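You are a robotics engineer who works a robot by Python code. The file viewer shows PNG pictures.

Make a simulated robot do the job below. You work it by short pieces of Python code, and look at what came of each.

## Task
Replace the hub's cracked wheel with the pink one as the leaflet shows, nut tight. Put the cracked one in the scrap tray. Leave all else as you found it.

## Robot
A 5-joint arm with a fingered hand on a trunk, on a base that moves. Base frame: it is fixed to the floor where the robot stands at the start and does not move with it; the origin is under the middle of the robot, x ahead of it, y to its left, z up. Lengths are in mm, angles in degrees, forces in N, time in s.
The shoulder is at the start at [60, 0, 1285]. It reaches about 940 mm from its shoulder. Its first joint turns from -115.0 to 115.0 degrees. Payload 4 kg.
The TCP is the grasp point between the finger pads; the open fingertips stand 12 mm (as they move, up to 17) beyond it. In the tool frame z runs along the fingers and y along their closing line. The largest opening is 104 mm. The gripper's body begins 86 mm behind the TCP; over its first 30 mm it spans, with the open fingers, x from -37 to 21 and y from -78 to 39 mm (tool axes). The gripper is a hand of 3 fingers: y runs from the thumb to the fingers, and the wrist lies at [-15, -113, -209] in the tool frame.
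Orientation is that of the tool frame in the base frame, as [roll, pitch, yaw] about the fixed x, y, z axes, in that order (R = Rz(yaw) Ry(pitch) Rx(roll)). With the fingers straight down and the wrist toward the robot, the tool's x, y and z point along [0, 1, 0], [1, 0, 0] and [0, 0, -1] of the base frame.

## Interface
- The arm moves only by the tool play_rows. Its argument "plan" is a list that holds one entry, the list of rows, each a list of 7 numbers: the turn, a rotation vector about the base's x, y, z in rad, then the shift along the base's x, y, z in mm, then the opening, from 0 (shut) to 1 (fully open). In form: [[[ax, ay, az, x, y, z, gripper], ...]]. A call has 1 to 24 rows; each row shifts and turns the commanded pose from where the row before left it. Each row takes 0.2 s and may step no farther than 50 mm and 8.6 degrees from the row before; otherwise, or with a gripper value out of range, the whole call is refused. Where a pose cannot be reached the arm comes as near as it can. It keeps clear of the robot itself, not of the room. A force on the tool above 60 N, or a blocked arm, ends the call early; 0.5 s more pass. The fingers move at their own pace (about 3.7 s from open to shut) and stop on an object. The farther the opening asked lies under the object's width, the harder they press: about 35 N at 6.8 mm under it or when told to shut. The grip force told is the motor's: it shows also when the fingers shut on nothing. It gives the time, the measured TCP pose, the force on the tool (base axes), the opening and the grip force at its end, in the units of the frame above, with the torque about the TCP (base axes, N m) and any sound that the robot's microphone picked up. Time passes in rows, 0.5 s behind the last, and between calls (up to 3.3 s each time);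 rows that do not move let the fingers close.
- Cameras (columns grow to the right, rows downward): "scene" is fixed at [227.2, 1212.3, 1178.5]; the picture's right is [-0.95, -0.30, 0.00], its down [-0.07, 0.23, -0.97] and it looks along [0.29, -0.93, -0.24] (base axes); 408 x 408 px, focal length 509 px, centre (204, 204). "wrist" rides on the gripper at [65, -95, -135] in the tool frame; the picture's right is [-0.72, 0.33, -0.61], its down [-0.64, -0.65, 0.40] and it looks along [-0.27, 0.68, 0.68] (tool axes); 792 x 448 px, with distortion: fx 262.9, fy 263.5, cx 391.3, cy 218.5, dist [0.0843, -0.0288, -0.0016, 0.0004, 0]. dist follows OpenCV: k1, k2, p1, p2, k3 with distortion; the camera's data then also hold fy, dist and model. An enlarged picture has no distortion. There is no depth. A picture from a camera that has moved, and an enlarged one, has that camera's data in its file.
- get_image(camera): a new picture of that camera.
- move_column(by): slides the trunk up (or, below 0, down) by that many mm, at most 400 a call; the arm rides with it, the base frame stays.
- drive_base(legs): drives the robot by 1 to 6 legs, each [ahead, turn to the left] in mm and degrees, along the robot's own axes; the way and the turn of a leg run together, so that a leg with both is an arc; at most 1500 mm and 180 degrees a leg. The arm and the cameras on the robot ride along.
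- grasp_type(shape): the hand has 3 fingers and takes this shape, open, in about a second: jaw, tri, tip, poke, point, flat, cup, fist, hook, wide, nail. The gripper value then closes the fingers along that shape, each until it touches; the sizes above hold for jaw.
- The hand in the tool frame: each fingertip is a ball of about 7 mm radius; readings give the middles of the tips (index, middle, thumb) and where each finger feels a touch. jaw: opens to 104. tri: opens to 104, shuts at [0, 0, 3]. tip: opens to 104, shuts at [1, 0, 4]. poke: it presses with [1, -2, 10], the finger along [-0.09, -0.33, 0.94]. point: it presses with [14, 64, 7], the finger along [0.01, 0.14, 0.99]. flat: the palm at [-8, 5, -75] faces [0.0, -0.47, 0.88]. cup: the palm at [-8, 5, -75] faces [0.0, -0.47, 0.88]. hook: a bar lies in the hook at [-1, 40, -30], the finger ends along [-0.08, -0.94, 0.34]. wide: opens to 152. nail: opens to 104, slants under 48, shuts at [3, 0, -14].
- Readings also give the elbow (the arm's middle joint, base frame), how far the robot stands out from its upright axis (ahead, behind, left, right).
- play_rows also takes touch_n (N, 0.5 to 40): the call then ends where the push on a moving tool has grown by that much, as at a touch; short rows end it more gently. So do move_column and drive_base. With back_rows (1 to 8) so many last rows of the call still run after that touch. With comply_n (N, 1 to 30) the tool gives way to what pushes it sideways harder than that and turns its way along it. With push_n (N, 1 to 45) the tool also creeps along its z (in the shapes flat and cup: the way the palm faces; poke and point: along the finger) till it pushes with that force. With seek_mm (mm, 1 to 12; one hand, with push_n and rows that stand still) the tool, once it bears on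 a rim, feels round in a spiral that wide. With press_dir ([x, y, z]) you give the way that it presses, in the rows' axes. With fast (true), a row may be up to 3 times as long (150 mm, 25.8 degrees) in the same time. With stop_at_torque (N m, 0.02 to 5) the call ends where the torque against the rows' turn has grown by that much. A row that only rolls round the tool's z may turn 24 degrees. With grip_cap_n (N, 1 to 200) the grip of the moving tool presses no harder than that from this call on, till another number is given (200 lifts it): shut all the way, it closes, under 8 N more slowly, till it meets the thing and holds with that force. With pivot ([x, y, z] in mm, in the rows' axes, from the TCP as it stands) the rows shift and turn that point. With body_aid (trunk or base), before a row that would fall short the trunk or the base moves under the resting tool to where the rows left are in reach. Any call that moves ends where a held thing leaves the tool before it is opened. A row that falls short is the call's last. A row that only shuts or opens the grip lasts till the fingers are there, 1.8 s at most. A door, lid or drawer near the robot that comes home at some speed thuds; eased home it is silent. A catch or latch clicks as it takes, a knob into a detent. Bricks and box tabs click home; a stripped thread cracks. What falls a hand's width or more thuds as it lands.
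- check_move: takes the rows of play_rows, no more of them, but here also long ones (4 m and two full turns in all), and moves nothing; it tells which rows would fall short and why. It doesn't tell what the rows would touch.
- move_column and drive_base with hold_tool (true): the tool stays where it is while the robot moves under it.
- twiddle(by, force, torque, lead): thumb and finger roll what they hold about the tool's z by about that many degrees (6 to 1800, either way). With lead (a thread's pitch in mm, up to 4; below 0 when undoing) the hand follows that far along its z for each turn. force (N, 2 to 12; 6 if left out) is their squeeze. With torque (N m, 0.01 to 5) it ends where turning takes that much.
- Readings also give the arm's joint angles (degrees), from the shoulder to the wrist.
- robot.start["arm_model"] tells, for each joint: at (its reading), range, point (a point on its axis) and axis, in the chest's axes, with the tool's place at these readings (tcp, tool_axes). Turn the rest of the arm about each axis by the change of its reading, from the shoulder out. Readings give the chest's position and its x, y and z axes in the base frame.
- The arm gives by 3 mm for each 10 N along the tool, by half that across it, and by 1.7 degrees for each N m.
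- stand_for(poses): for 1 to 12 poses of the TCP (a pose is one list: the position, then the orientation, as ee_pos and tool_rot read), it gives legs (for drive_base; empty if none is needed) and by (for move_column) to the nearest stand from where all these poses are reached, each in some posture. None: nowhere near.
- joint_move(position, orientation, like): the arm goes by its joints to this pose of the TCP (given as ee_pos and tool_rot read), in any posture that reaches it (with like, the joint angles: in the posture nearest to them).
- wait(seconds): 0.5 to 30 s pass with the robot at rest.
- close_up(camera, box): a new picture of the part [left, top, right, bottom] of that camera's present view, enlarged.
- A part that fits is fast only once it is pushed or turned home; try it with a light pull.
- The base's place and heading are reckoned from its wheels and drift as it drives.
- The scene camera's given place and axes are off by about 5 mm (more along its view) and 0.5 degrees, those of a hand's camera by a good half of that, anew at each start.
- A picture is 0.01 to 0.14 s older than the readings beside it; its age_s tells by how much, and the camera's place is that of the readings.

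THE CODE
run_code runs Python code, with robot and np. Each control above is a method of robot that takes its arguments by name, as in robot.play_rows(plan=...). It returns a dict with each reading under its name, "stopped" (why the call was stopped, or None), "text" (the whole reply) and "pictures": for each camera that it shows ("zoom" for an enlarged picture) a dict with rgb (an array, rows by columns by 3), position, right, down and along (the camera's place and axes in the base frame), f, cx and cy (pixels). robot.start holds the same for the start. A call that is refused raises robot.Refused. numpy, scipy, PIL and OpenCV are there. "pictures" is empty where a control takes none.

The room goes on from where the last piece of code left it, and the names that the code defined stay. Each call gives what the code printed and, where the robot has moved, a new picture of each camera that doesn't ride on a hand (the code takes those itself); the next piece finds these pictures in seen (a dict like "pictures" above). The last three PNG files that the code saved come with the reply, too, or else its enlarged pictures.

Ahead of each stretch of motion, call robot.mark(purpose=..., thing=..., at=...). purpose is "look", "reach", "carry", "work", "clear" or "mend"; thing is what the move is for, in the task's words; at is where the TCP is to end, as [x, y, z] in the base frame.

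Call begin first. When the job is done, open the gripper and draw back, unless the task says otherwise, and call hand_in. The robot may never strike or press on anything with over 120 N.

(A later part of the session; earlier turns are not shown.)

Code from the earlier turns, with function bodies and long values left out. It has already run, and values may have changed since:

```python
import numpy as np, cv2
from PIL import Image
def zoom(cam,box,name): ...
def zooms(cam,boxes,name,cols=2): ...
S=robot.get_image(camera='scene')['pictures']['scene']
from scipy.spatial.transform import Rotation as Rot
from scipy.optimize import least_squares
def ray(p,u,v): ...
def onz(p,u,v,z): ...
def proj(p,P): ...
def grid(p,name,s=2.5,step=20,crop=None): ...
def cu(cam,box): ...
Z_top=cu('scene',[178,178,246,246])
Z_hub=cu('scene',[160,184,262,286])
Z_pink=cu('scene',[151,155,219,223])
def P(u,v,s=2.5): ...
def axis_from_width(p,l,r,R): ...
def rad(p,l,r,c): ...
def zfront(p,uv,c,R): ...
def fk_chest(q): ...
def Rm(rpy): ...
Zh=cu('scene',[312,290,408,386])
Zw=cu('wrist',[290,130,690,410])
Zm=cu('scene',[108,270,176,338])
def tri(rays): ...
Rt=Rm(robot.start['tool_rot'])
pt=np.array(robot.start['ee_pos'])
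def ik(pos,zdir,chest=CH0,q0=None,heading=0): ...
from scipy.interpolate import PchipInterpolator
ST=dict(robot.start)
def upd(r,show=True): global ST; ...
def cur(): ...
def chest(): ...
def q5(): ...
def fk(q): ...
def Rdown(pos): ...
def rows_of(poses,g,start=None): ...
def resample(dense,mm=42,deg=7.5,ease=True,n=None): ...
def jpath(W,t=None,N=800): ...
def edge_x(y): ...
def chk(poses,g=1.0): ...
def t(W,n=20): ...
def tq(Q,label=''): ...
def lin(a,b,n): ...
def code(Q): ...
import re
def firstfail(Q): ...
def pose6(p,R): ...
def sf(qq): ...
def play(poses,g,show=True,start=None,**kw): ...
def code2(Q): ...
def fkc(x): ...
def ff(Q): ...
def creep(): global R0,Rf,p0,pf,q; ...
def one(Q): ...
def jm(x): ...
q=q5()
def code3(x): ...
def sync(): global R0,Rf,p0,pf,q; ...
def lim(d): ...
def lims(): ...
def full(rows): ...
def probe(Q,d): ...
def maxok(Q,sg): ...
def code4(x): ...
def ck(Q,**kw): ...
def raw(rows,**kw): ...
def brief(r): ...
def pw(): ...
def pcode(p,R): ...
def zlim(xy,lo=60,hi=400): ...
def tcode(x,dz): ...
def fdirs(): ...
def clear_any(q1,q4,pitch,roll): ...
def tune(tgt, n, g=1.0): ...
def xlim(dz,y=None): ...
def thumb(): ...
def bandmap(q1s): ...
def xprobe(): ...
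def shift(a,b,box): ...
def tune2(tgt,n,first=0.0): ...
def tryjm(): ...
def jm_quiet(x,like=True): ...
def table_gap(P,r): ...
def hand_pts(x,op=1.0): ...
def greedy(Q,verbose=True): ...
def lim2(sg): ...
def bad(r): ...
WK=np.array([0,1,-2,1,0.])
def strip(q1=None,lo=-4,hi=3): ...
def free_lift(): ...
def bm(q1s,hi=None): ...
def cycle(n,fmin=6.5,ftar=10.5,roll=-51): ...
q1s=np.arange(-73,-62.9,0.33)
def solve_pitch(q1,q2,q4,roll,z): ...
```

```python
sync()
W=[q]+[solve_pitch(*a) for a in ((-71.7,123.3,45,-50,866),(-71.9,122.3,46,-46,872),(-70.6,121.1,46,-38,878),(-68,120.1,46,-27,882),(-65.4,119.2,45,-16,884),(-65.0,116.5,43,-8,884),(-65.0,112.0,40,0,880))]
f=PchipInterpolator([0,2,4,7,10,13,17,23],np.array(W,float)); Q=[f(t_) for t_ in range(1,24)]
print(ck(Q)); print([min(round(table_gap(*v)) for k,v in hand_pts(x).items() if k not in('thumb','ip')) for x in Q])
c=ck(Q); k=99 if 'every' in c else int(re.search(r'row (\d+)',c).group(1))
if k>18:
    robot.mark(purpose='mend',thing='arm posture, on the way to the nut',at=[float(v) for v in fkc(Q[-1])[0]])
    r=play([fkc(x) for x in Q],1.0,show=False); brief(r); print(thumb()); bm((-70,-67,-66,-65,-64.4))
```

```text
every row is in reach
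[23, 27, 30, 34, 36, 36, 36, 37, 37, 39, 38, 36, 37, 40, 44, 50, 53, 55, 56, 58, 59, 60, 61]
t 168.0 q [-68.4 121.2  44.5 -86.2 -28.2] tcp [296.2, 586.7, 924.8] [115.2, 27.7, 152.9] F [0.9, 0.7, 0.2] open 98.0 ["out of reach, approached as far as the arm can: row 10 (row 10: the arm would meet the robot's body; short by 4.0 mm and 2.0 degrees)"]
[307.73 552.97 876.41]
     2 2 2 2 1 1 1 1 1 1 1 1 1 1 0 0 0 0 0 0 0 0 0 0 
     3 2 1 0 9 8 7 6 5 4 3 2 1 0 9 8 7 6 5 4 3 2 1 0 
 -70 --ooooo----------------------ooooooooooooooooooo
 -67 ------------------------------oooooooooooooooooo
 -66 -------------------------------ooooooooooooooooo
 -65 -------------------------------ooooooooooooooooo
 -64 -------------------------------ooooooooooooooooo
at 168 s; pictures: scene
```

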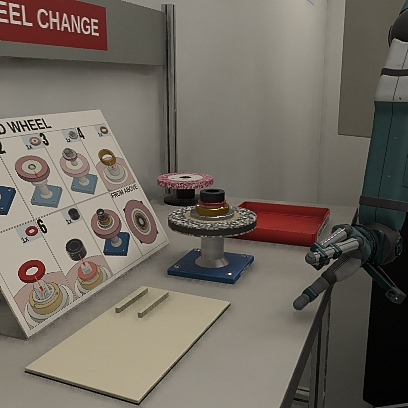

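```python
def fine(q1s,q2s):
    sync(); print('      '+''.join(str(abs(int(round(x)))%10) if abs(x-round(x))<.12 else ' ' for x in q1s))
    for q2 in q2s: print('%5.1f'%q2,''.join(code3(np.array([a,q2,85,-90,-30.])) for a in q1s))
fine(np.arange(-76,-64.9,0.5),np.arange(123,116.9,-0.5))
for a in ((-71,120.5,40,-35,878),(-72,119.8,30,-45,874),(-72,114,42,-45,868)):
    x=solve_pitch(*a); print(x,{k:round(table_gap(*v)) for k,v in hand_pts(x).items()},hand_pts(x)['thumb'][0],edge_x(hand_pts(x)['thumb'][0][1]))
```

```text
6 5 4 3 2 1 0 9 8 7 6 5
123.0 -----------------------
122.5 oooooo-----------------
122.0 ooooooooooooo----------
121.5 ooooooooooooooo--------
121.0 ooooooooooooooooo------
120.5 ooooooooooooooo--------
120.0 ooooooooooooo----------
119.5 --oooooooooo-----------
119.0 --------oo-------------
118.5 -----------------------
118.0 -----------------------
117.5 -----------------------
117.0 -----------------------
[-71.   120.5   40.   -75.74 -35.  ] {'thumb': 12, 'ip': 19, 'mcp': 39, 'idx': 96, 'pip': 95, 'palm': 69, 'fl': 60, 'cam': 68, 'wrist': 57} [300.94 588.13 878.  ] 280.00473734406427
[-72.   119.8   30.   -50.97 -45.  ] {'thumb': 8, 'ip': 17, 'mcp': 36, 'idx': 64, 'pip': 72, 'palm': 68, 'fl': 76, 'cam': 58, 'wrist': 84} [315.29 626.54 874.  ] 282.5781579862764
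[-72.   114.    42.   -52.87 -45.  ] {'thumb': 2, 'ip': 12, 'mcp': 34, 'idx': 53, 'pip': 65, 'palm': 67, 'fl': 80, 'cam': 64, 'wrist': 92} [308.67 606.18 868.  ] 281.2140647684441
at 168 s; pictures: scene
```

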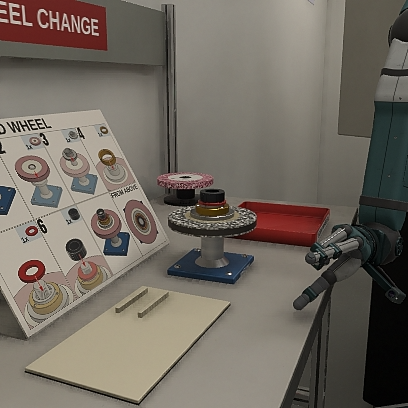

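```python
sync()
W=[q]+[solve_pitch(*a) for a in ((-70.3,120.5,41,-33,879),(-71.8,120.0,31,-45,876))]
f=PchipInterpolator([0,3,10],np.array(W,float)); Q=[f(t_) for t_ in range(1,11)]
r=play([fkc(x) for x in Q],1.0,show=False); brief(r); print(thumb()); sync()
if not bad(r):
    d=min(0,120.0-q[1]); b=q+d*WK+[0,0,0,6,0]
    r=play([fkc(x) for x in lin(q,b,12)],1.0,show=False,touch_n=5); brief(r); print(thumb(),ST.get('touch'))
```

```text
t 170.7 q [-71.7 119.4  32.2 -55.1 -45. ] tcp [295.7, 669.0, 905.9] [136.2, 44.6, 168.3] F [0.8, -0.7, -0.7] open 97.8 []
[316.22 621.09 875.96]
STOPPED: stopped in row 11: the arm was blocked (hand on something outside); the commanded pose is now the measured one
t 173.3 q [-71.6 118.1  33.9 -51.  -45.5] tcp [296.7, 664.8, 896.3] [142.5, 44.4, 172.6] F [1.1, 0.1, 4.9] open 94.2 ['stopped in row 11: the arm was blocked (hand on something outside); the commanded pose is now the measured one']
[318.17 615.67 871.52] [None, None, [2.1, -66.8, 6.6]]
at 173 s; pictures: scene
```

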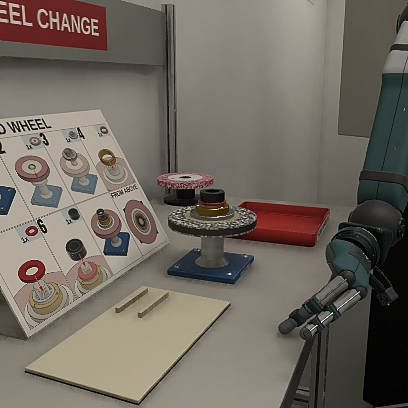

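```python
def cycle(n,fmin=6.0,ftar=10,roll=-46,q1t=-72):
    bias=0.15; z0=chest()[2]
    for k in range(n):
        sync()
        if ST['ft_force'][2]<fmin:
            mm=min(5,(ftar-ST['ft_force'][2])*0.75)
            dr=float(np.clip(roll-q[4],0,mm*0.4/1.1)); dp=(mm-1.1*dr)/3.2
            a=q+bias*WK; b=a+[np.clip(q1t-q[0],-0.15,0.15),0,0,dp,dr]
            f0=ST['ft_force'][2]
            r=play([fkc(x) for x in lin(a,b,3)+[b-0.15*WK,b-0.35*WK]],1.0,show=False)
            print('  press bias %.2f'%bias,q5(),ST['ft_force'],'blocked' if r['stopped'] else '')
            if ST['ft_force'][2]<f0+1.5 and q5()[1]>q[1]-0.5: bias=min(bias+0.1,0.6); continue
        else: r={'stopped':None}
        if not r['stopped']:
            r=upd(robot.move_column(by=3.5),False); print(ST['time'],q5(),ST['ft_force'],thumb(),'' if r['stopped'] else 'NOT STOPPED')
        if np.linalg.norm(ST['ft_force'])>16 or abs(chest()[2]-z0)>6: print('changed',chest(),r['stopped']); break
        sync()
        if 'every row' in ck(lin(q,q+np.array([0,-1,1.0,0,0])*3,2)): print('free'); break
cycle(14); print('free lift',free_lift()); bm((-80,-76,-72,-68))
```

```text
press bias 0.15 [-71.6 117.7  34.4 -49.9 -45.6] [-2.2, 0.2, 8.9] 
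176.0 [-71.7 117.3  35.  -49.9 -46. ] [0.2, 0.7, 3.0] [314.92 613.96 868.56] 
free
free lift 45
     1 1 1 1 1 1 1 1 1 1 0 0 0 0 0 0 0 0 0 0 
     9 8 7 6 5 4 3 2 1 0 9 8 7 6 5 4 3 2 1 0 
 -80 -.......................................
 -76 --......................................
 -72 oo-.....................................
 -68 -.......................................
at 194 s; pictures: scene
```

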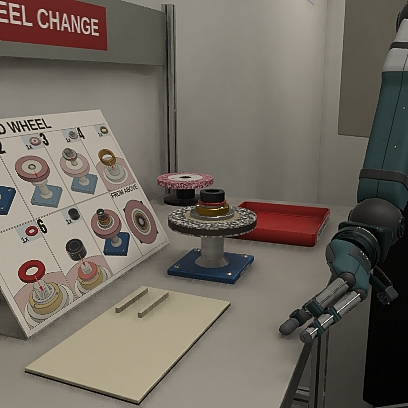

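```python
sync()
qb=ik((370,480,1215),[0,0,-1],chest())[0]; print(qb)
W=[q,q+[-0.5,-6,6,0,1],q+[-0.5,-20,22,2,8],qb]
f=PchipInterpolator([0,0.6,2,7],np.array(W,float))
poses=resample([fkc(f(t_)) for t_ in np.linspace(0,7,700)],mm=38,deg=7)
c=chk(poses); print(len(poses),c); print([np.round(p).tolist() for p,R in poses])
if 'every row' in c:
    robot.mark(purpose='reach',thing='nut',at=[465,414,988])
    r=play(poses,np.linspace(1,0.6,len(poses)),show=False); brief(r); sync()
    if not bad(r):
        WA=robot.get_image(camera='wrist')['pictures']['wrist']; grid(WA,'w.png',s=1.5,step=40)
```

```text
[-55.7   38.28 110.13  -5.4   -0.01]
14 every row is in reach
fingertips at the last pose, as now bent (base frame): [[402.0, 527.0, 1210.0], [375.0, 471.0, 1260.0], [339.0, 434.0, 1213.0]]
[[294.0, 676.0, 907.0], [295.0, 690.0, 938.0], [294.0, 696.0, 973.0], [296.0, 698.0, 1007.0], [304.0, 690.0, 1041.0], [316.0, 675.0, 1070.0], [328.0, 655.0, 1096.0], [339.0, 630.0, 1118.0], [349.0, 603.0, 1140.0], [357.0, 575.0, 1159.0], [363.0, 546.0, 1177.0], [367.0, 515.0, 1194.0], [368.0, 492.0, 1207.0], [369.0, 480.0, 1213.0]]
t 199.4 q [-55.6  38.3 110.3  -5.8   0.4] tcp [369.3, 480.1, 1213.4] [179.8, -0.2, 145.3] F [0.3, 0.7, 0.1] open 61.0 []
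at 199 s; pictures: scene, w.png
```

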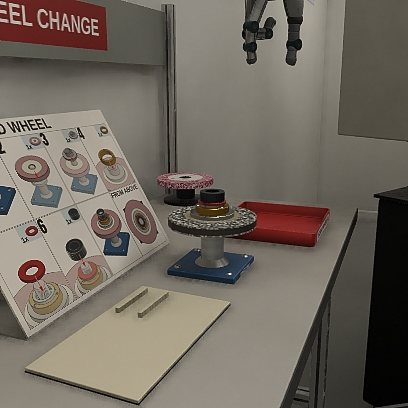

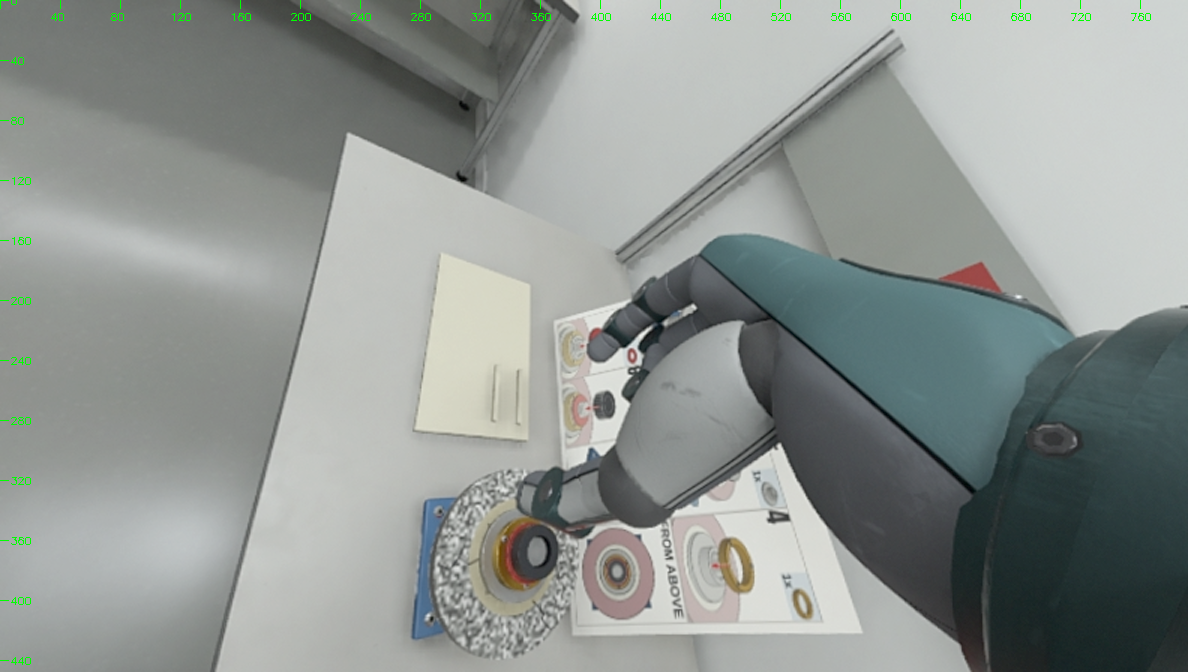

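```python
SH=[]
def shot(cam,box=None,at=None,half=None):
    if at is not None:
        base=robot.get_image(camera=cam)['pictures'][cam] if cam=='wrist' else S
        u,v=proj(base,np.array(at,float))[0]
        if cam=='scene':
            h=half or 34; u=np.clip(u,h,408-h); v=np.clip(v,h,408-h); box=[u-h,v-h,u+h,v+h]
        else:
            h=half or 75; w_=h*792/448; u=np.clip(u,w_,792-w_); v=np.clip(v,h,448-h); box=[u-w_,v-h,u+w_,v+h]
    p=dict(cu(cam,np.round(box)) if box is not None else robot.get_image(camera=cam)['pictures'][cam])
    p.update(cam=cam,tcp=cur()[0],R=cur()[1],tips=np.array(ST['fingertips']),q=q5(),chest=chest()); SH.append(p); return p
A1=shot('wrist',at=(465,414,960),half=75); grid(A1,'a.png',s=1.5)
A2=shot('scene',at=cur()[0],half=40); grid(A2,'b.png',s=2)
r=upd(robot.move_column(by=-160),False); brief(r); print(chest()); sync()
WB=shot('wrist'); grid(WB,'w.png',s=1.5,step=40)
```

```text
t 201.9 q [-55.6  38.2 110.3  -5.7   0.3] tcp [370.6, 478.8, 1055.1] [180.0, -0.2, 145.3] F [0.1, 0.5, 0.0] open 61.2 []
[   1.     0.1 1302.1]
at 202 s; pictures: scene, a.png, b.png, w.png
```

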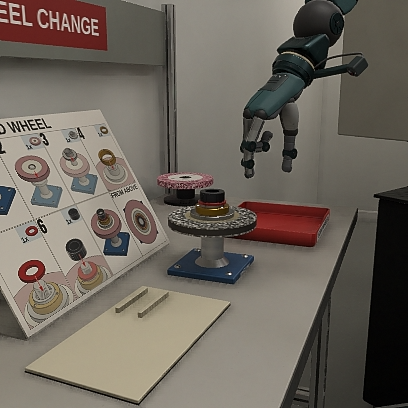

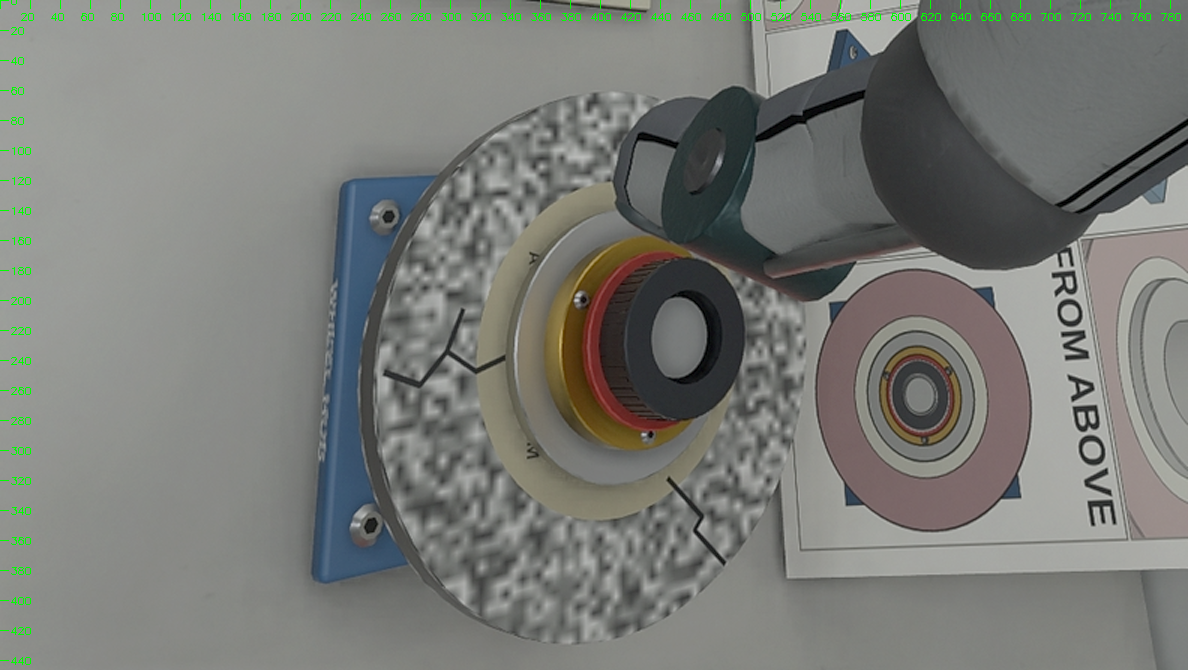

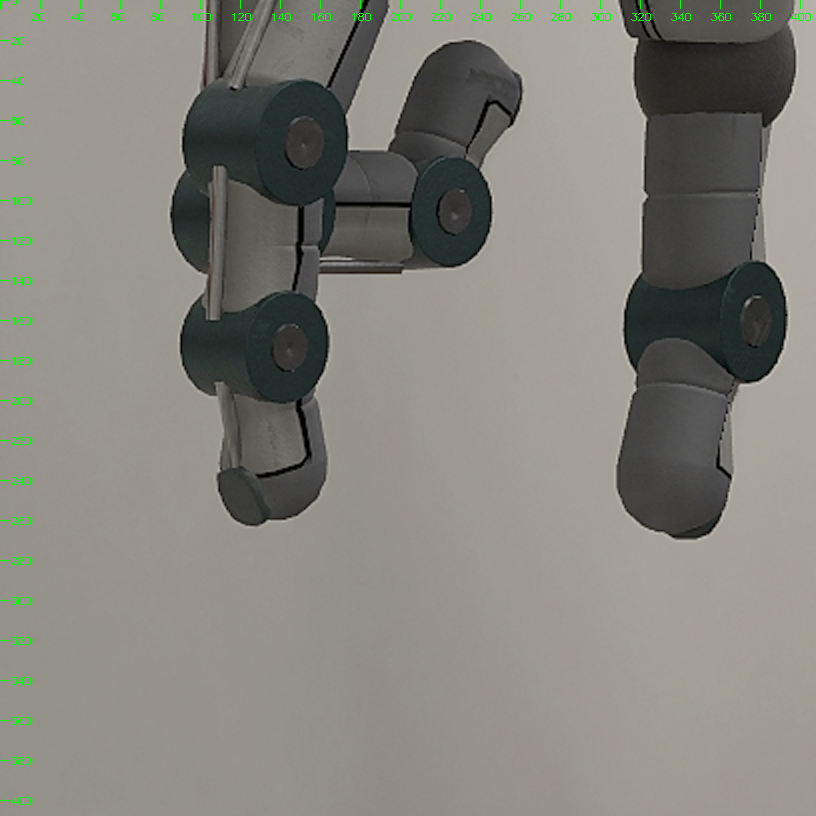

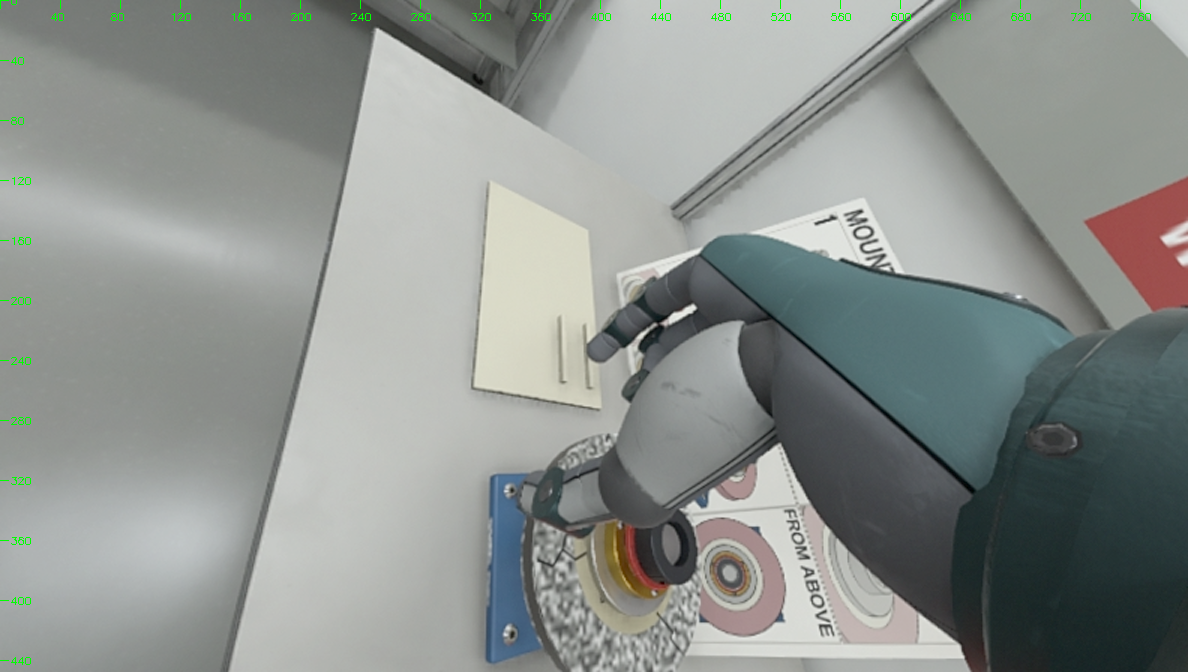

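```python
B1=shot('wrist',at=(465,414,940),half=90); grid(B1,'a.png',s=1.5)
B2=shot('scene',at=cur()[0],half=40); grid(B2,'b.png',s=2)
B3=shot('wrist',box=[240,105,558,285]); grid(B3,'c.png',s=1.5)
for p in (A2,B2):
    print([proj(p,p['tcp']+p['R']@t)[0]*2 for t in p['tips']])
for p in (B1,B3):
    print([proj(p,p['tcp']+p['R']@t)[0]*1.5 for t in p['tips']])
print(tri([(A1['position'],ray(A1,*P(684,338,1.5))),(Z_top['position'],ray(Z_top,*P(514.5,195)))]))
for p in (A1,B1): print(p['R'].T@(p['position']-p['tcp']),p['R'].T@p['along'])
```

```text
[array([204.84, 428.16]), array([392.96,  56.25]), array([610.95, 438.61])]
[array([217.  , 460.69]), array([395.17,  74.16]), array([604.15, 399.88])]
[array([ 597.9 , -124.22]), array([786.74,  -3.18]), array([441.34, 232.56])]
[array([597.99, 475.19]), array([783.8 , 594.29]), array([443.95, 826.25])]
(array([470.49, 412.85, 998.2 ]), 5.247230222260064)
[  64.94  -94.9  -133.81] [-0.27  0.68  0.68]
[  66.22  -95.64 -133.67] [-0.27  0.69  0.68]
at 202 s; pictures: a.png, b.png, c.png
```

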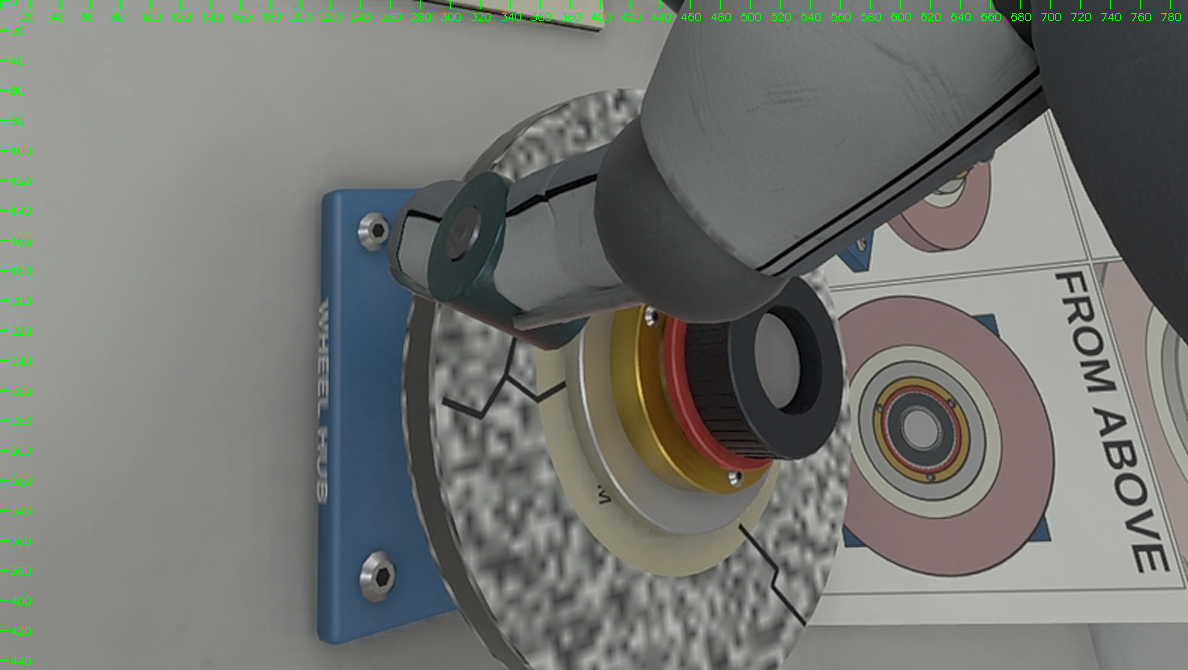

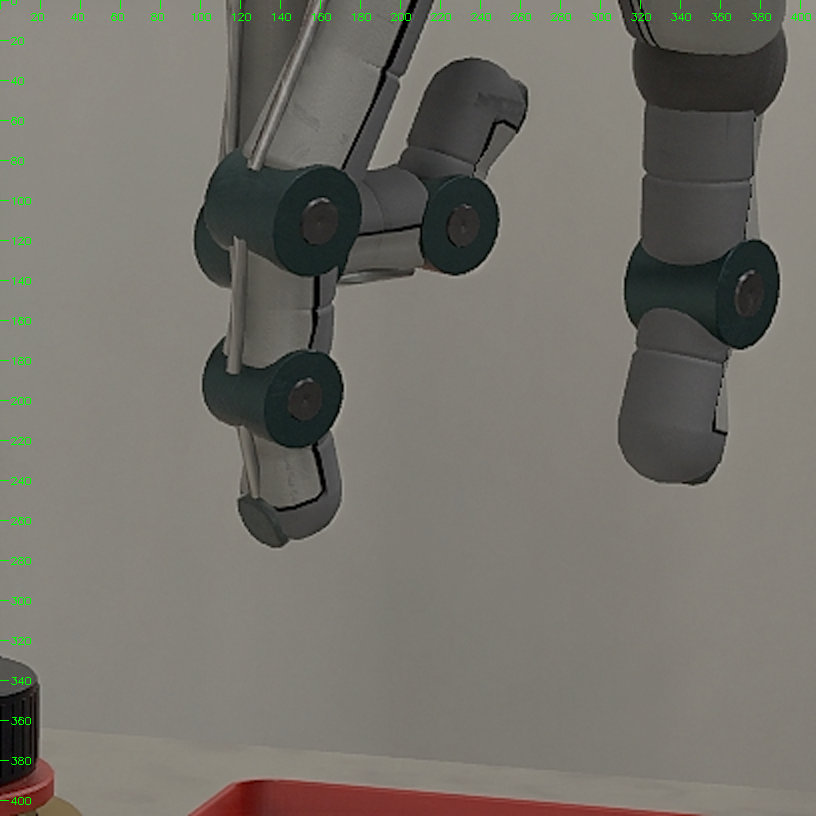

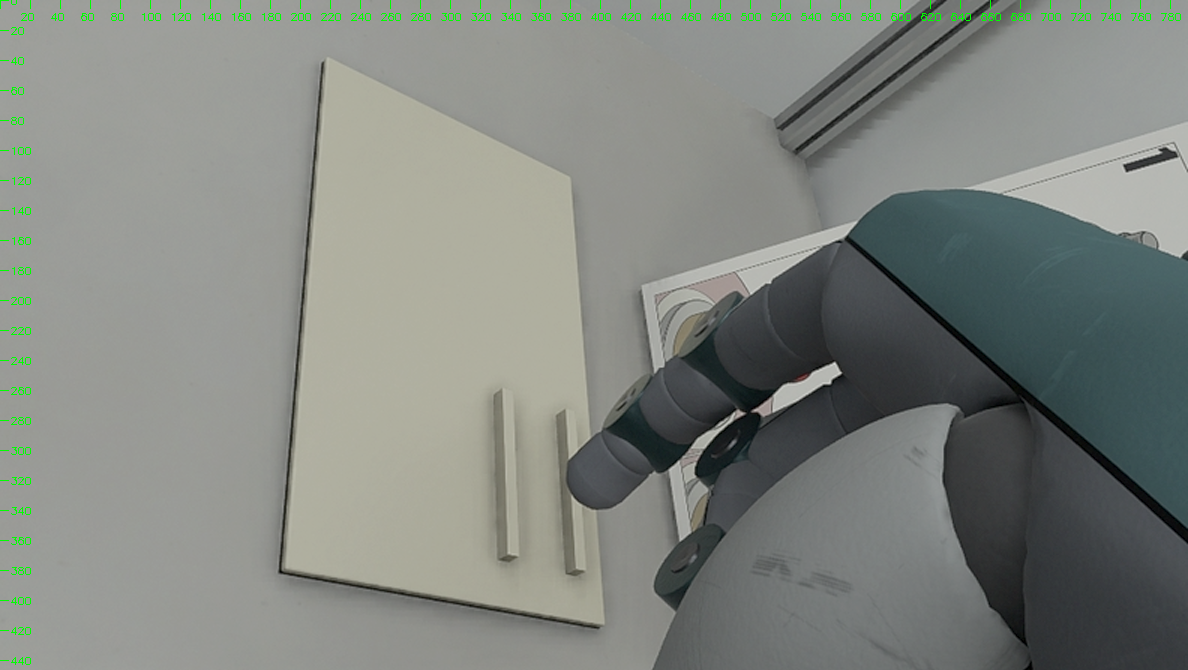

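```python
for p in (S,Z_top,Z_hub,Z_pink,Zm,Zh): p['cam']='scene'
for p in (WA,Zw): p['cam']='wrist'
for p in (Zh,Zw): p.update(tcp=pt,R=Rt,tips=np.array(robot.start['fingertips']))
OBS=[]   # (picture, pose id, point name or tip index, u, v, sigma px)
def add(p,pid,s,sig,**k):
    for nm,uv in k.items(): OBS.append((p,pid,nm,*P(*uv,s=s),sig))
add(A2,'A',2,2,t0=(273,470),t2=(673,477)); add(B2,'B',2,2,t0=(290,490),t2=(671,432)); add(Zh,'0',2.5,2,t2=(305,838))
add(B3,'B',1.5,2,t0=(600,477),m2=(326,58),m1=(571,177),m3=(283,570),m4=(604,624),r1=(502,390),r2=(510,555),r3=(570,410),r4=(577,570))
add(B1,'B',1.5,4,t2=(447,240)); add(B1,'B',1.5,1,nut=(784,360),s1=(653,316),s2=(736,477),b1=(378,230),b2=(382,576))
add(A1,'A',1.5,1,nut=(686,337),s1=(581,299),s2=(647,436),b1=(387,216),b2=(371,525))
add(WA,'A',1.5,1,m2=(441,253),m1=(530,284),m3=(416,430),m4=(528,439))
add(S,None,3,1,m2=(415,1203),m1=(76,1107),m3=(691,907))
add(Zm,None,2.5,2,m4=(520,238),r1=(470,640),r2=(885,320),r3=(138,570),r4=(573,262))
add(Z_top,None,2.5,1.5,nut=(514.5,195),s1=(660,435)); add(Z_hub,None,2.5,1.5,b1=(687,883),b2=(849,709))
CAL={'scene':np.zeros(6),'wrist':np.zeros(6)}
def corr(p,c=None,dp=None):
    c=CAL[p['cam']] if c is None else c
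    M=np.stack([p['right'],p['down'],p['along']],1); U,_,Vt=np.linalg.svd(M); M=U@Vt
    o=dict(p); o['position']=p['position']+M@c[:3]; M=M@Rot.from_rotvec(np.radians(c[3:])).as_matrix()
    if dp is not None: o['position']=o['position']+dp[:3]; M=Rot.from_rotvec(np.radians(dp[3:6])).as_matrix()@M
    o['right'],o['down'],o['along']=M.T; return o
PTS={}
def bundle(verbose=True):
    names=sorted({o[2] for o in OBS if not re.match(r't\d$',o[2])}); pids=sorted({o[1] for o in OBS if o[1]})
    X0=[tri([(o[0]['position'],ray(o[0],o[3],o[4])) for o in OBS if o[2]==n])[0] for n in names]
    x0=np.r_[np.zeros(12+9*len(pids)),np.ravel(X0)]
    def res(x,parts=False):
        cs={'scene':x[:6],'wrist':x[6:12]}; dps={k:x[12+9*i:21+9*i] for i,k in enumerate(pids)}; X=x[12+9*len(pids):].reshape(-1,3); out=[]
        for p,pid,nm,u,v,sg in OBS:
            c=corr(p,cs[p['cam']],dps[pid] if p['cam']=='wrist' else None)
            Y=p['tcp']+dps[pid][6:]+p['R']@p['tips'][int(nm[1])] if re.match(r't\d$',nm) else X[names.index(nm)]
            out.append((proj(c,Y)[0]-[u,v])/sg)
        if parts: return out
        pr=[x[:6]/[5,5,9,.5,.5,.5],x[6:12]/[2.5,2.5,4,.3,.3,.3]]+[d/[.6,.6,.6,.07,.07,.07,.7,.7,.7] for d in dps.values()]
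        return np.concatenate(out+pr)
    s=least_squares(res,x0,loss='soft_l1',f_scale=2); x=s.x
    CAL['scene'],CAL['wrist']=x[:6],x[6:12]
    sd=np.sqrt(np.diag(np.linalg.inv(s.jac.T@s.jac)))[12+9*len(pids):].reshape(-1,3)
    for n,X,e in zip(names,x[12+9*len(pids):].reshape(-1,3),sd):
        PTS[n]=X
        if verbose: print(n,X,'+-',e)
    print(CAL); print([(o[1],o[2],np.round(r_,1).tolist()) for o,r_ in zip(OBS,res(x,True)) if np.abs(r_).max()>1.2])
bundle()
c=corr(Z_top); H=PTS['nut'][:2]; print('wheel dia',2*rad(corr(Z_hub),(80,335),(968,330),H))
for nm,l,r_,t_,b in [('nut',(329,215),(702,215),(515,240),(515,375)),('washer',(303,355),(725,355),(515,393),(515,418)),('sleeve',(334,410),(696,410),(515,418),(515,441)),('ring',(260,420),(768,420),(515,468),(515,561)),('flange',(182,520),(846,520),(515,585),(515,643))]:
    R=rad(c,l,r_,H); print(nm,round(2*R,1),round(zfront(c,t_,H,R),1),round(zfront(c,b,H,R),1))
print('wheel',zfront(c,(515,748),H,75),zfront(c,(515,897),H,75))
c=corr(Z_pink);K=axis_from_width(c,(91,345),(937,340),75); print('pink',K,zfront(c,(515,421),K,75),zfront(c,(515,514),K,75),zfront(c,(518,773),K,59))
```

```text
b1 [433.56 461.38 876.66] +- [0.9  1.27 1.23]
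b2 [428.58 369.78 876.5 ] +- [0.92 1.56 1.27]
m1 [581.91 791.06 866.26] +- [2.11 2.19 2.24]
m2 [434.87 806.26 866.03] +- [1.8  2.13 2.11]
m3 [407.26 549.87 865.73] +- [1.3  1.45 1.84]
m4 [554.01 534.83 866.96] +- [1.34 1.71 1.49]
nut [476.58 412.77 999.39] +- [0.85 1.2  0.82]
r1 [511.17 638.53 874.87] +- [1.4  1.82 1.6 ]
r2 [502.42 559.88 874.73] +- [1.22 1.68 1.44]
r3 [546.82 634.48 874.97] +- [1.48 1.88 1.63]
r4 [538.08 555.89 874.68] +- [1.33 1.76 1.48]
s1 [455.5  426.87 976.76] +- [0.79 1.16 0.84]
s2 [473.71 387.79 978.08] +- [1.7  1.33 2.03]
{'scene': array([-6.62, -2.91, -4.23,  0.1 , -0.26, -0.  ]), 'wrist': array([-0.6 , -1.12, -0.91, -0.16,  0.03, -0.1 ])}
[('B', 'r1', [1.5, -0.2])]
wheel dia 151.40925277528083
nut 42.1 999.1 983.8
washer 47.8 982.5 979.7
sleeve 41.1 978.8 976.2
ring 57.6 975.2 964.7
flange 75.5 964.3 957.8
wheel 956.8051304217363 940.5115659609218
pink [688.47 -36.95] 929.3446135357492 913.3633575313005 864.3624913156278
at 202 s; pictures: none, as the robot has not moved
```

```python
from scipy.interpolate import splprep,splev
def dpath(wps,blend=25,N=400):
    # polyline with rounded corners
    Pn=[np.array(w,float) for w in wps]; pts=[Pn[0]]
    for a,b,c in zip(Pn[:-2],Pn[1:-1],Pn[2:]):
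        d1=min(blend,0.5*np.linalg.norm(b-a)); d2=min(blend,0.5*np.linalg.norm(c-b))
        s=b+(a-b)/np.linalg.norm(a-b)*d1; e=b+(c-b)/np.linalg.norm(c-b)*d2
        pts+=[(1-t)**2*s+2*t*(1-t)*b+t*t*e for t in np.linspace(0,1,12)]
    pts.append(Pn[-1]); pts=np.array(pts); L=np.r_[0,np.cumsum(np.linalg.norm(np.diff(pts,axis=0),axis=1)+1e-9)]
    return np.stack([np.interp(np.linspace(0,L[-1],N),L,pts[:,i]) for i in range(3)],1)
def best_tcp():
    # mean of the TCP reading and the joint model, which have independent noise
    return cur()[0]
def godown(wps,g,mm=35,blend=25,n=None,hold=0,**kw):
    pts=dpath([cur()[0]]+list(wps),blend)
    poses=resample([(p,Rdown(p)) for p in pts],mm=mm,n=n); poses+= [poses[-1]]*hold
    if callable(g): g=g(len(poses))
    r=play(poses,g,show=False,**kw); brief(r); return r
H=np.array([476.5,413.3])
r=godown([(*H,1022)],0.58,mm=30,hold=1)
C1=shot('wrist',at=(*H,1000),half=90); grid(C1,'a.png',s=1.5)
C2=shot('scene',at=(*H,1005),half=34); grid(C2,'b.png',s=2.5)
print(fk(q5())[0],ST['fingertips'])
for p,s in ((C1,1.5),(C2,2.5)): print([proj(corr(p),p['tcp']+p['R']@t)[0]*s for t in p['tips']],proj(corr(p),PTS['nut'])*s)
```

```text
t 203.6 q [-43.5  44.4 105.8  -7.5   0. ] tcp [475.3, 415.6, 1021.0] [179.8, 0.0, 133.5] F [-0.1, 0.4, 0.8] open 60.1 []
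[ 476.71  415.24 1020.78] [[-0.1, 37.3, 3.5], [-10.0, -4.5, -47.0], [0.4, -39.1, 2.7]]
[array([703.01, 159.55]), array([887.29, 277.53]), array([546.65, 508.87])] [[590.42 344.07]]
[array([305.93, 477.58]), array([608.95, -13.22]), array([918.91, 415.98])] [[606.29 602.63]]
at 204 s; pictures: scene, a.png, b.png
```

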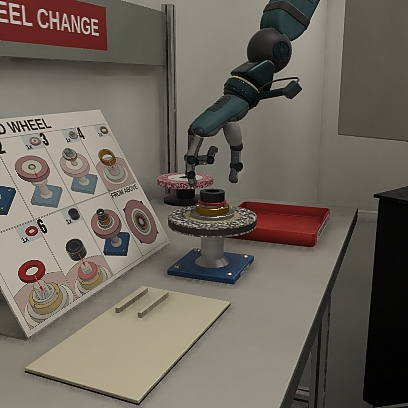

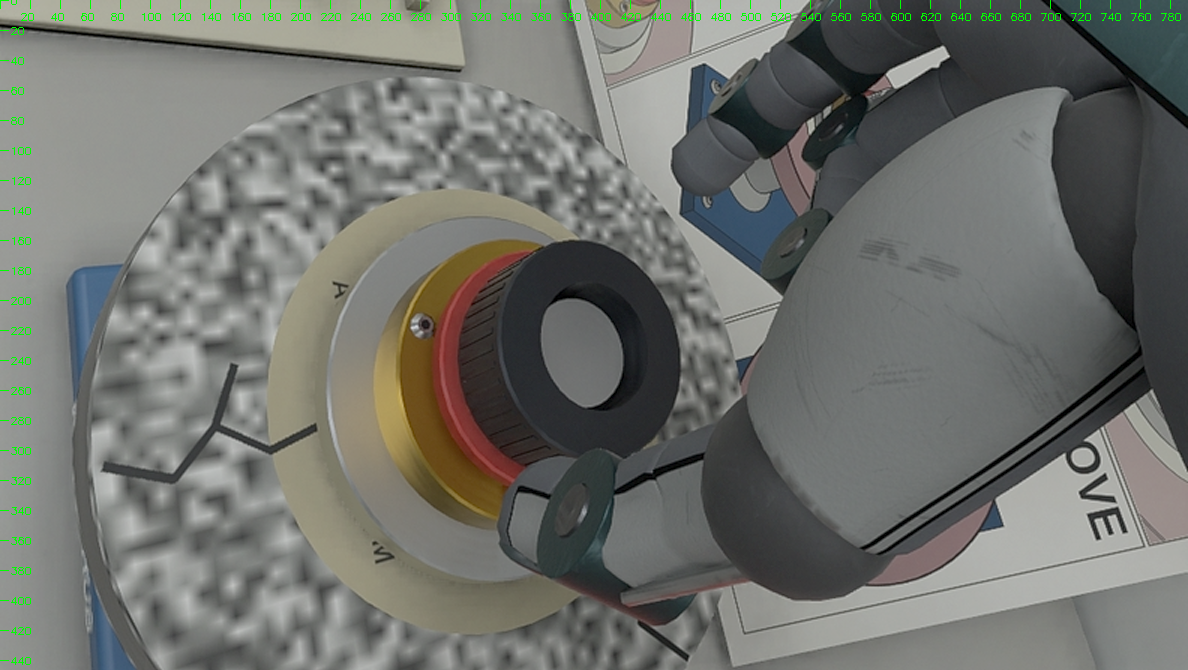

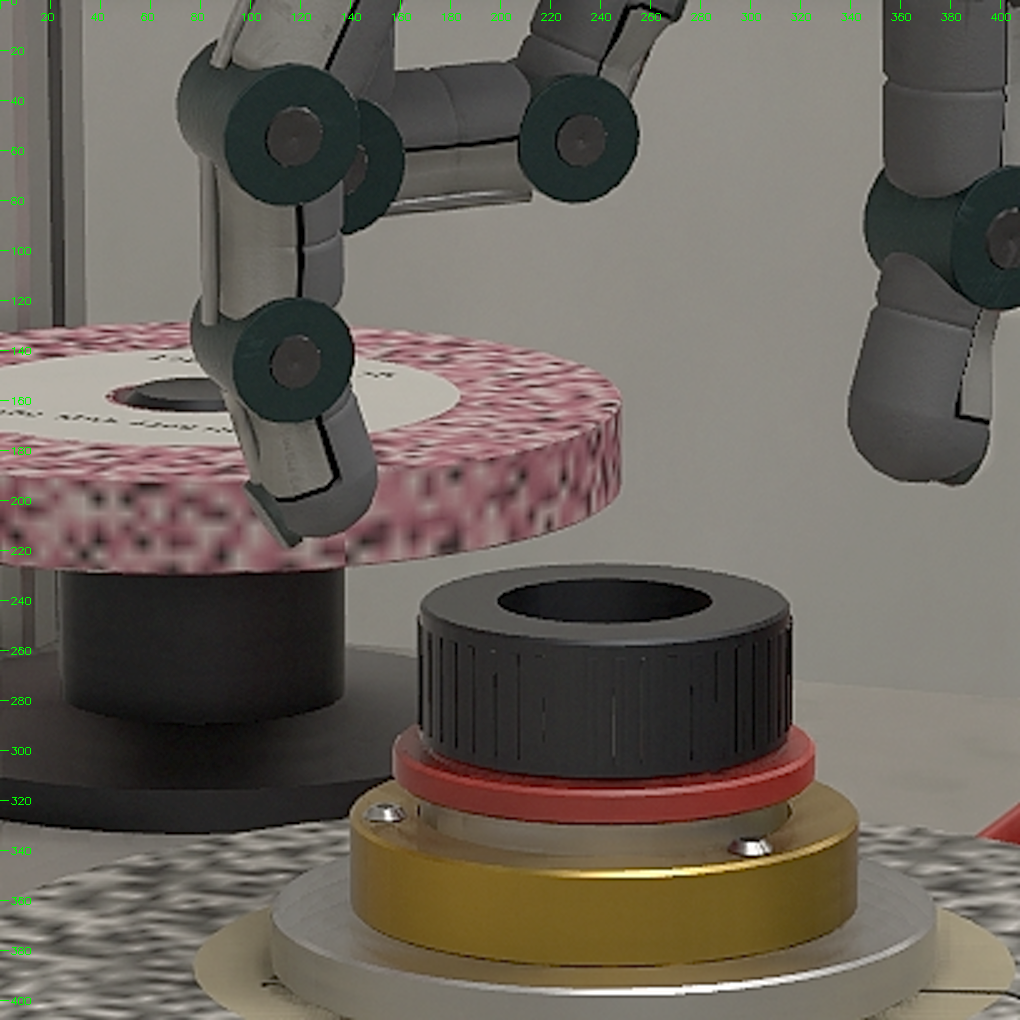

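```python
from scipy.ndimage import map_coordinates,gaussian_filter
add(C1,'C',1.5,1,nut=(594,345),s1=(425,324)); add(C1,'C',1.5,2,t0=(704,162)); add(C1,'C',1.5,4,t2=(553,513)); add(C2,'C',2.5,2,t0=(311,472),t2=(918,413))
bundle(False); print(PTS['nut'])
def circ(c,r,n=(0,0,1),ang=None):
    n=np.array(n,float); n/=np.linalg.norm(n); a=np.cross(n,[0,1,0] if abs(n[1])<.9 else [1,0,0]); a=-a/np.linalg.norm(a); b=np.cross(n,a)
    t=np.radians(np.arange(0,360,3) if ang is None else ang)
    return np.array(c,float)+r*(np.outer(np.cos(t),a)+np.outer(np.sin(t),b))
def edges(p,c,r,n=(0,0,1),ang=None,w=5,thr=3):
    ang=np.arange(0,360,3.) if ang is None else np.array(ang,float)
    uv=proj(p,circ(c,r,n,ang)); tg=proj(p,circ(c,r,n,ang+0.5))-uv; nr=np.stack([tg[:,1],-tg[:,0]],1); nr/=np.linalg.norm(nr,axis=1)[:,None]
    im=gaussian_filter(255*(p['rgb']/255.)**0.7,(0.8,0.8,0)); s=np.arange(-w,w+.01,0.25)
    X=uv[:,None,0]+nr[:,None,0]*s-0.5; Y=uv[:,None,1]+nr[:,None,1]*s-0.5
    prof=np.stack([map_coordinates(im[...,k],[Y,X],order=3,mode='nearest') for k in range(3)],-1)
    g=np.linalg.norm(np.gradient(prof,0.25,axis=1),axis=-1); i=g.argmax(1)
    ok=(g.max(1)>thr)&(i>1)&(i<len(s)-2)&(uv[:,0]>3)&(uv[:,1]>3)&(uv[:,0]<im.shape[1]-3)&(uv[:,1]<im.shape[0]-3)
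    return ang[ok],(uv+nr*s[i][:,None])[ok],nr[ok]
def fitc(items,x0,model,w=(7,4,2.5),prior=None):
    # items: (picture, key, angles); model(x,key)->(centre,radius,normal)
    x=np.array(x0,float)
    for ww in w:
        E=[edges(p,*model(x,k),ang=a,w=ww) for p,k,a in items]
        def res(y):
            o=[((proj(p,circ(*model(y,k),ang=e[0]))-e[1])*e[2]).sum(1) for (p,k,a),e in zip(items,E) if len(e[0])]
            return np.concatenate(o+([prior(y)] if prior else []))
        s=least_squares(res,x,loss='cauchy',f_scale=0.7); x=s.x
    return x,float(np.mean(np.abs(s.fun)<0.8)),len(s.fun)
def overlay(p,circles,name,s=1.5,pts=(),crop=None):
    im=(255*(cv2.resize(p['rgb'],None,fx=s,fy=s,interpolation=cv2.INTER_CUBIC)/255.)**0.7).astype(np.uint8).copy()
    for cc in circles:
        for u,v in proj(p,circ(*cc))[::2]*s: cv2.circle(im,(int(u),int(v)),1,(0,255,0),-1)
    for X in pts:
        u,v=proj(p,X)[0]*s; cv2.drawMarker(im,(int(u),int(v)),(0,255,255),0,10)
    if crop: im=im[crop[1]:crop[3],crop[0]:crop[2]]
    Image.fromarray(im).save(name)
def camtool():
    ws=[p for p in SH if p['cam']=='wrist']; seen_={}
    for p in ws: seen_[tuple(p['tcp'])]=p
    ws=list(seen_.values())+[Zw]
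    return np.mean([p['R'].T@(p['position']-p['tcp']) for p in ws],0)
print(camtool())
def tcp_by_cam(p): return p['position']-p['R']@np.array([65.2,-95.2,-134.6])
Zu=(0,0,1)
m=lambda x,k:((x[0],x[1],x[2]),x[3+k],Zu)
x,inl,n=fitc([(corr(C1),0,None),(corr(C1),1,None),(corr(C2),0,None),(corr(C2),1,None)],[*PTS['nut'],12,20.7],m); print('nut',x,inl,n,'tcp by cam',tcp_by_cam(C1),C1['tcp'])
Hc=x[:2].copy()
m2=lambda y,k:((Hc[0],Hc[1],y[0]),y[1],Zu)
best=max([fitc([(corr(C1),0,np.arange(-100,60,3)),(corr(A1),0,np.arange(-100,60,3))],[z,10],m2) for z in (992,994,996)],key=lambda t:t[1]*t[2]); print('spindle top',best)
m3=lambda y,k:((y[0],y[1],y[2]),y[3],Zu)
print('label',fitc([(corr(C1),0,np.arange(40,250,3)),(corr(A1),0,np.arange(100,300,3)),(corr(Z_top),0,np.arange(20,200,3))],[*Hc,957,46.5],m3))
overlay(corr(C1),[m(x,0),m(x,1),m2(best[0],0),((*Hc,957),75,Zu),((*Hc,957),46.5,Zu)],'a.png')
```

```text
{'scene': array([-6.65, -2.11, -5.36,  0.14, -0.27, -0.01]), 'wrist': array([-0.96, -1.5 , -1.65, -0.18,  0.06, -0.16])}
[('B', 'r1', [1.5, -0.2])]
[476.88 412.61 999.25]
[  65.35  -95.47 -133.94]
nut [477.4  412.51 999.36  12.17  20.73] 0.7494356659142212 443 tcp by cam [ 475.68  415.16 1020.53] [ 475.3  415.6 1021. ]
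spindle top (array([993.74,  10.48]), 0.6111111111111112, 108)
label (array([477.  , 412.78, 957.1 ,  46.87]), 0.64, 175)
at 204 s; pictures: a.png
```

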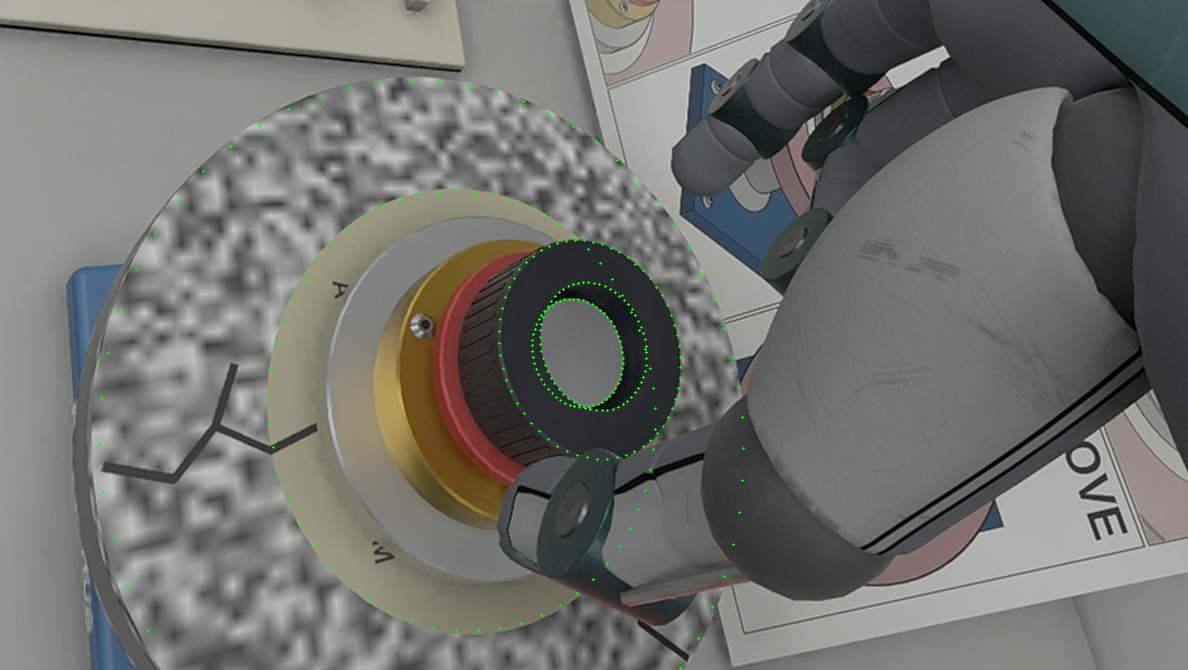

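```python
H=np.array([477.2,412.6])
robot.mark(purpose='reach',thing='nut',at=[477.2,412.6,995])
pc=cur()[0]; d=np.r_[H-[475.6,415.2],0]
r=godown([pc+d+[0,0,-8],pc+d+[0,0,-26]],0.52,mm=9,blend=5)
D0=shot('scene',at=(*H,995),half=34); D1=shot('wrist',at=(*H,995),half=75)
robot.mark(purpose='work',thing='nut',at=[477.2,412.6,996])
r=upd(robot.twiddle(by=-180,force=12,lead=-2))
D2=shot('scene',at=(*H,995),half=34); D3=shot('wrist',at=(*H,995),half=75)
def side(ims,name,s=1.5):
    im=np.concatenate([p['rgb'] for p in ims],1 if ims[0]['cam']=='scene' else 0)
    Image.fromarray((255*(cv2.resize(im,None,fx=s,fy=s,interpolation=cv2.INTER_CUBIC)/255.)**0.7).astype(np.uint8)).save(name)
side([D0,D2],'a.png'); side([D1,D3],'b.png',1.2)
```

```text
t 205.0 q [-43.1  47.8 105.2 -10.2   0.1] tcp [475.7, 411.0, 995.0] [179.8, 0.0, 133.2] F [-0.4, 0.1, -0.8] open 53.3 []
time: 207.3
ee_pos: [476.2, 411.3, 995.0]
tool_rot: [179.7, 0.0, 133.2]
ft_force: [2.6, 0.5, -0.1]
mean force: [1.04, 0.88, -0.07]
ft_torque: [-0.01, -0.05, -0.02]
opening: 35.6
finger_force: 12.0
shape: tip
fingertips: [[0.3, 25.7, 4.1], [-9.4, -3.9, -57.1], [0.0, -25.4, 3.3]]
touch: [[0.1, 21.6, 3.8], -, [-0.3, -19.1, 2.8]]
joint angles: [-43.1, 47.9, 0.0, 105.1, 0.0, -10.2, 0.1]
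robot x, y, heading: [-0.2, 1.2, -0.2]
chest position: [1.2, 0.3, 1302.0]
stops so far: 31
fingers rolled: 0.0
strokes: 0
stopped: the wrist has no room to roll
at 207 s; pictures: scene, a.png, b.png
```

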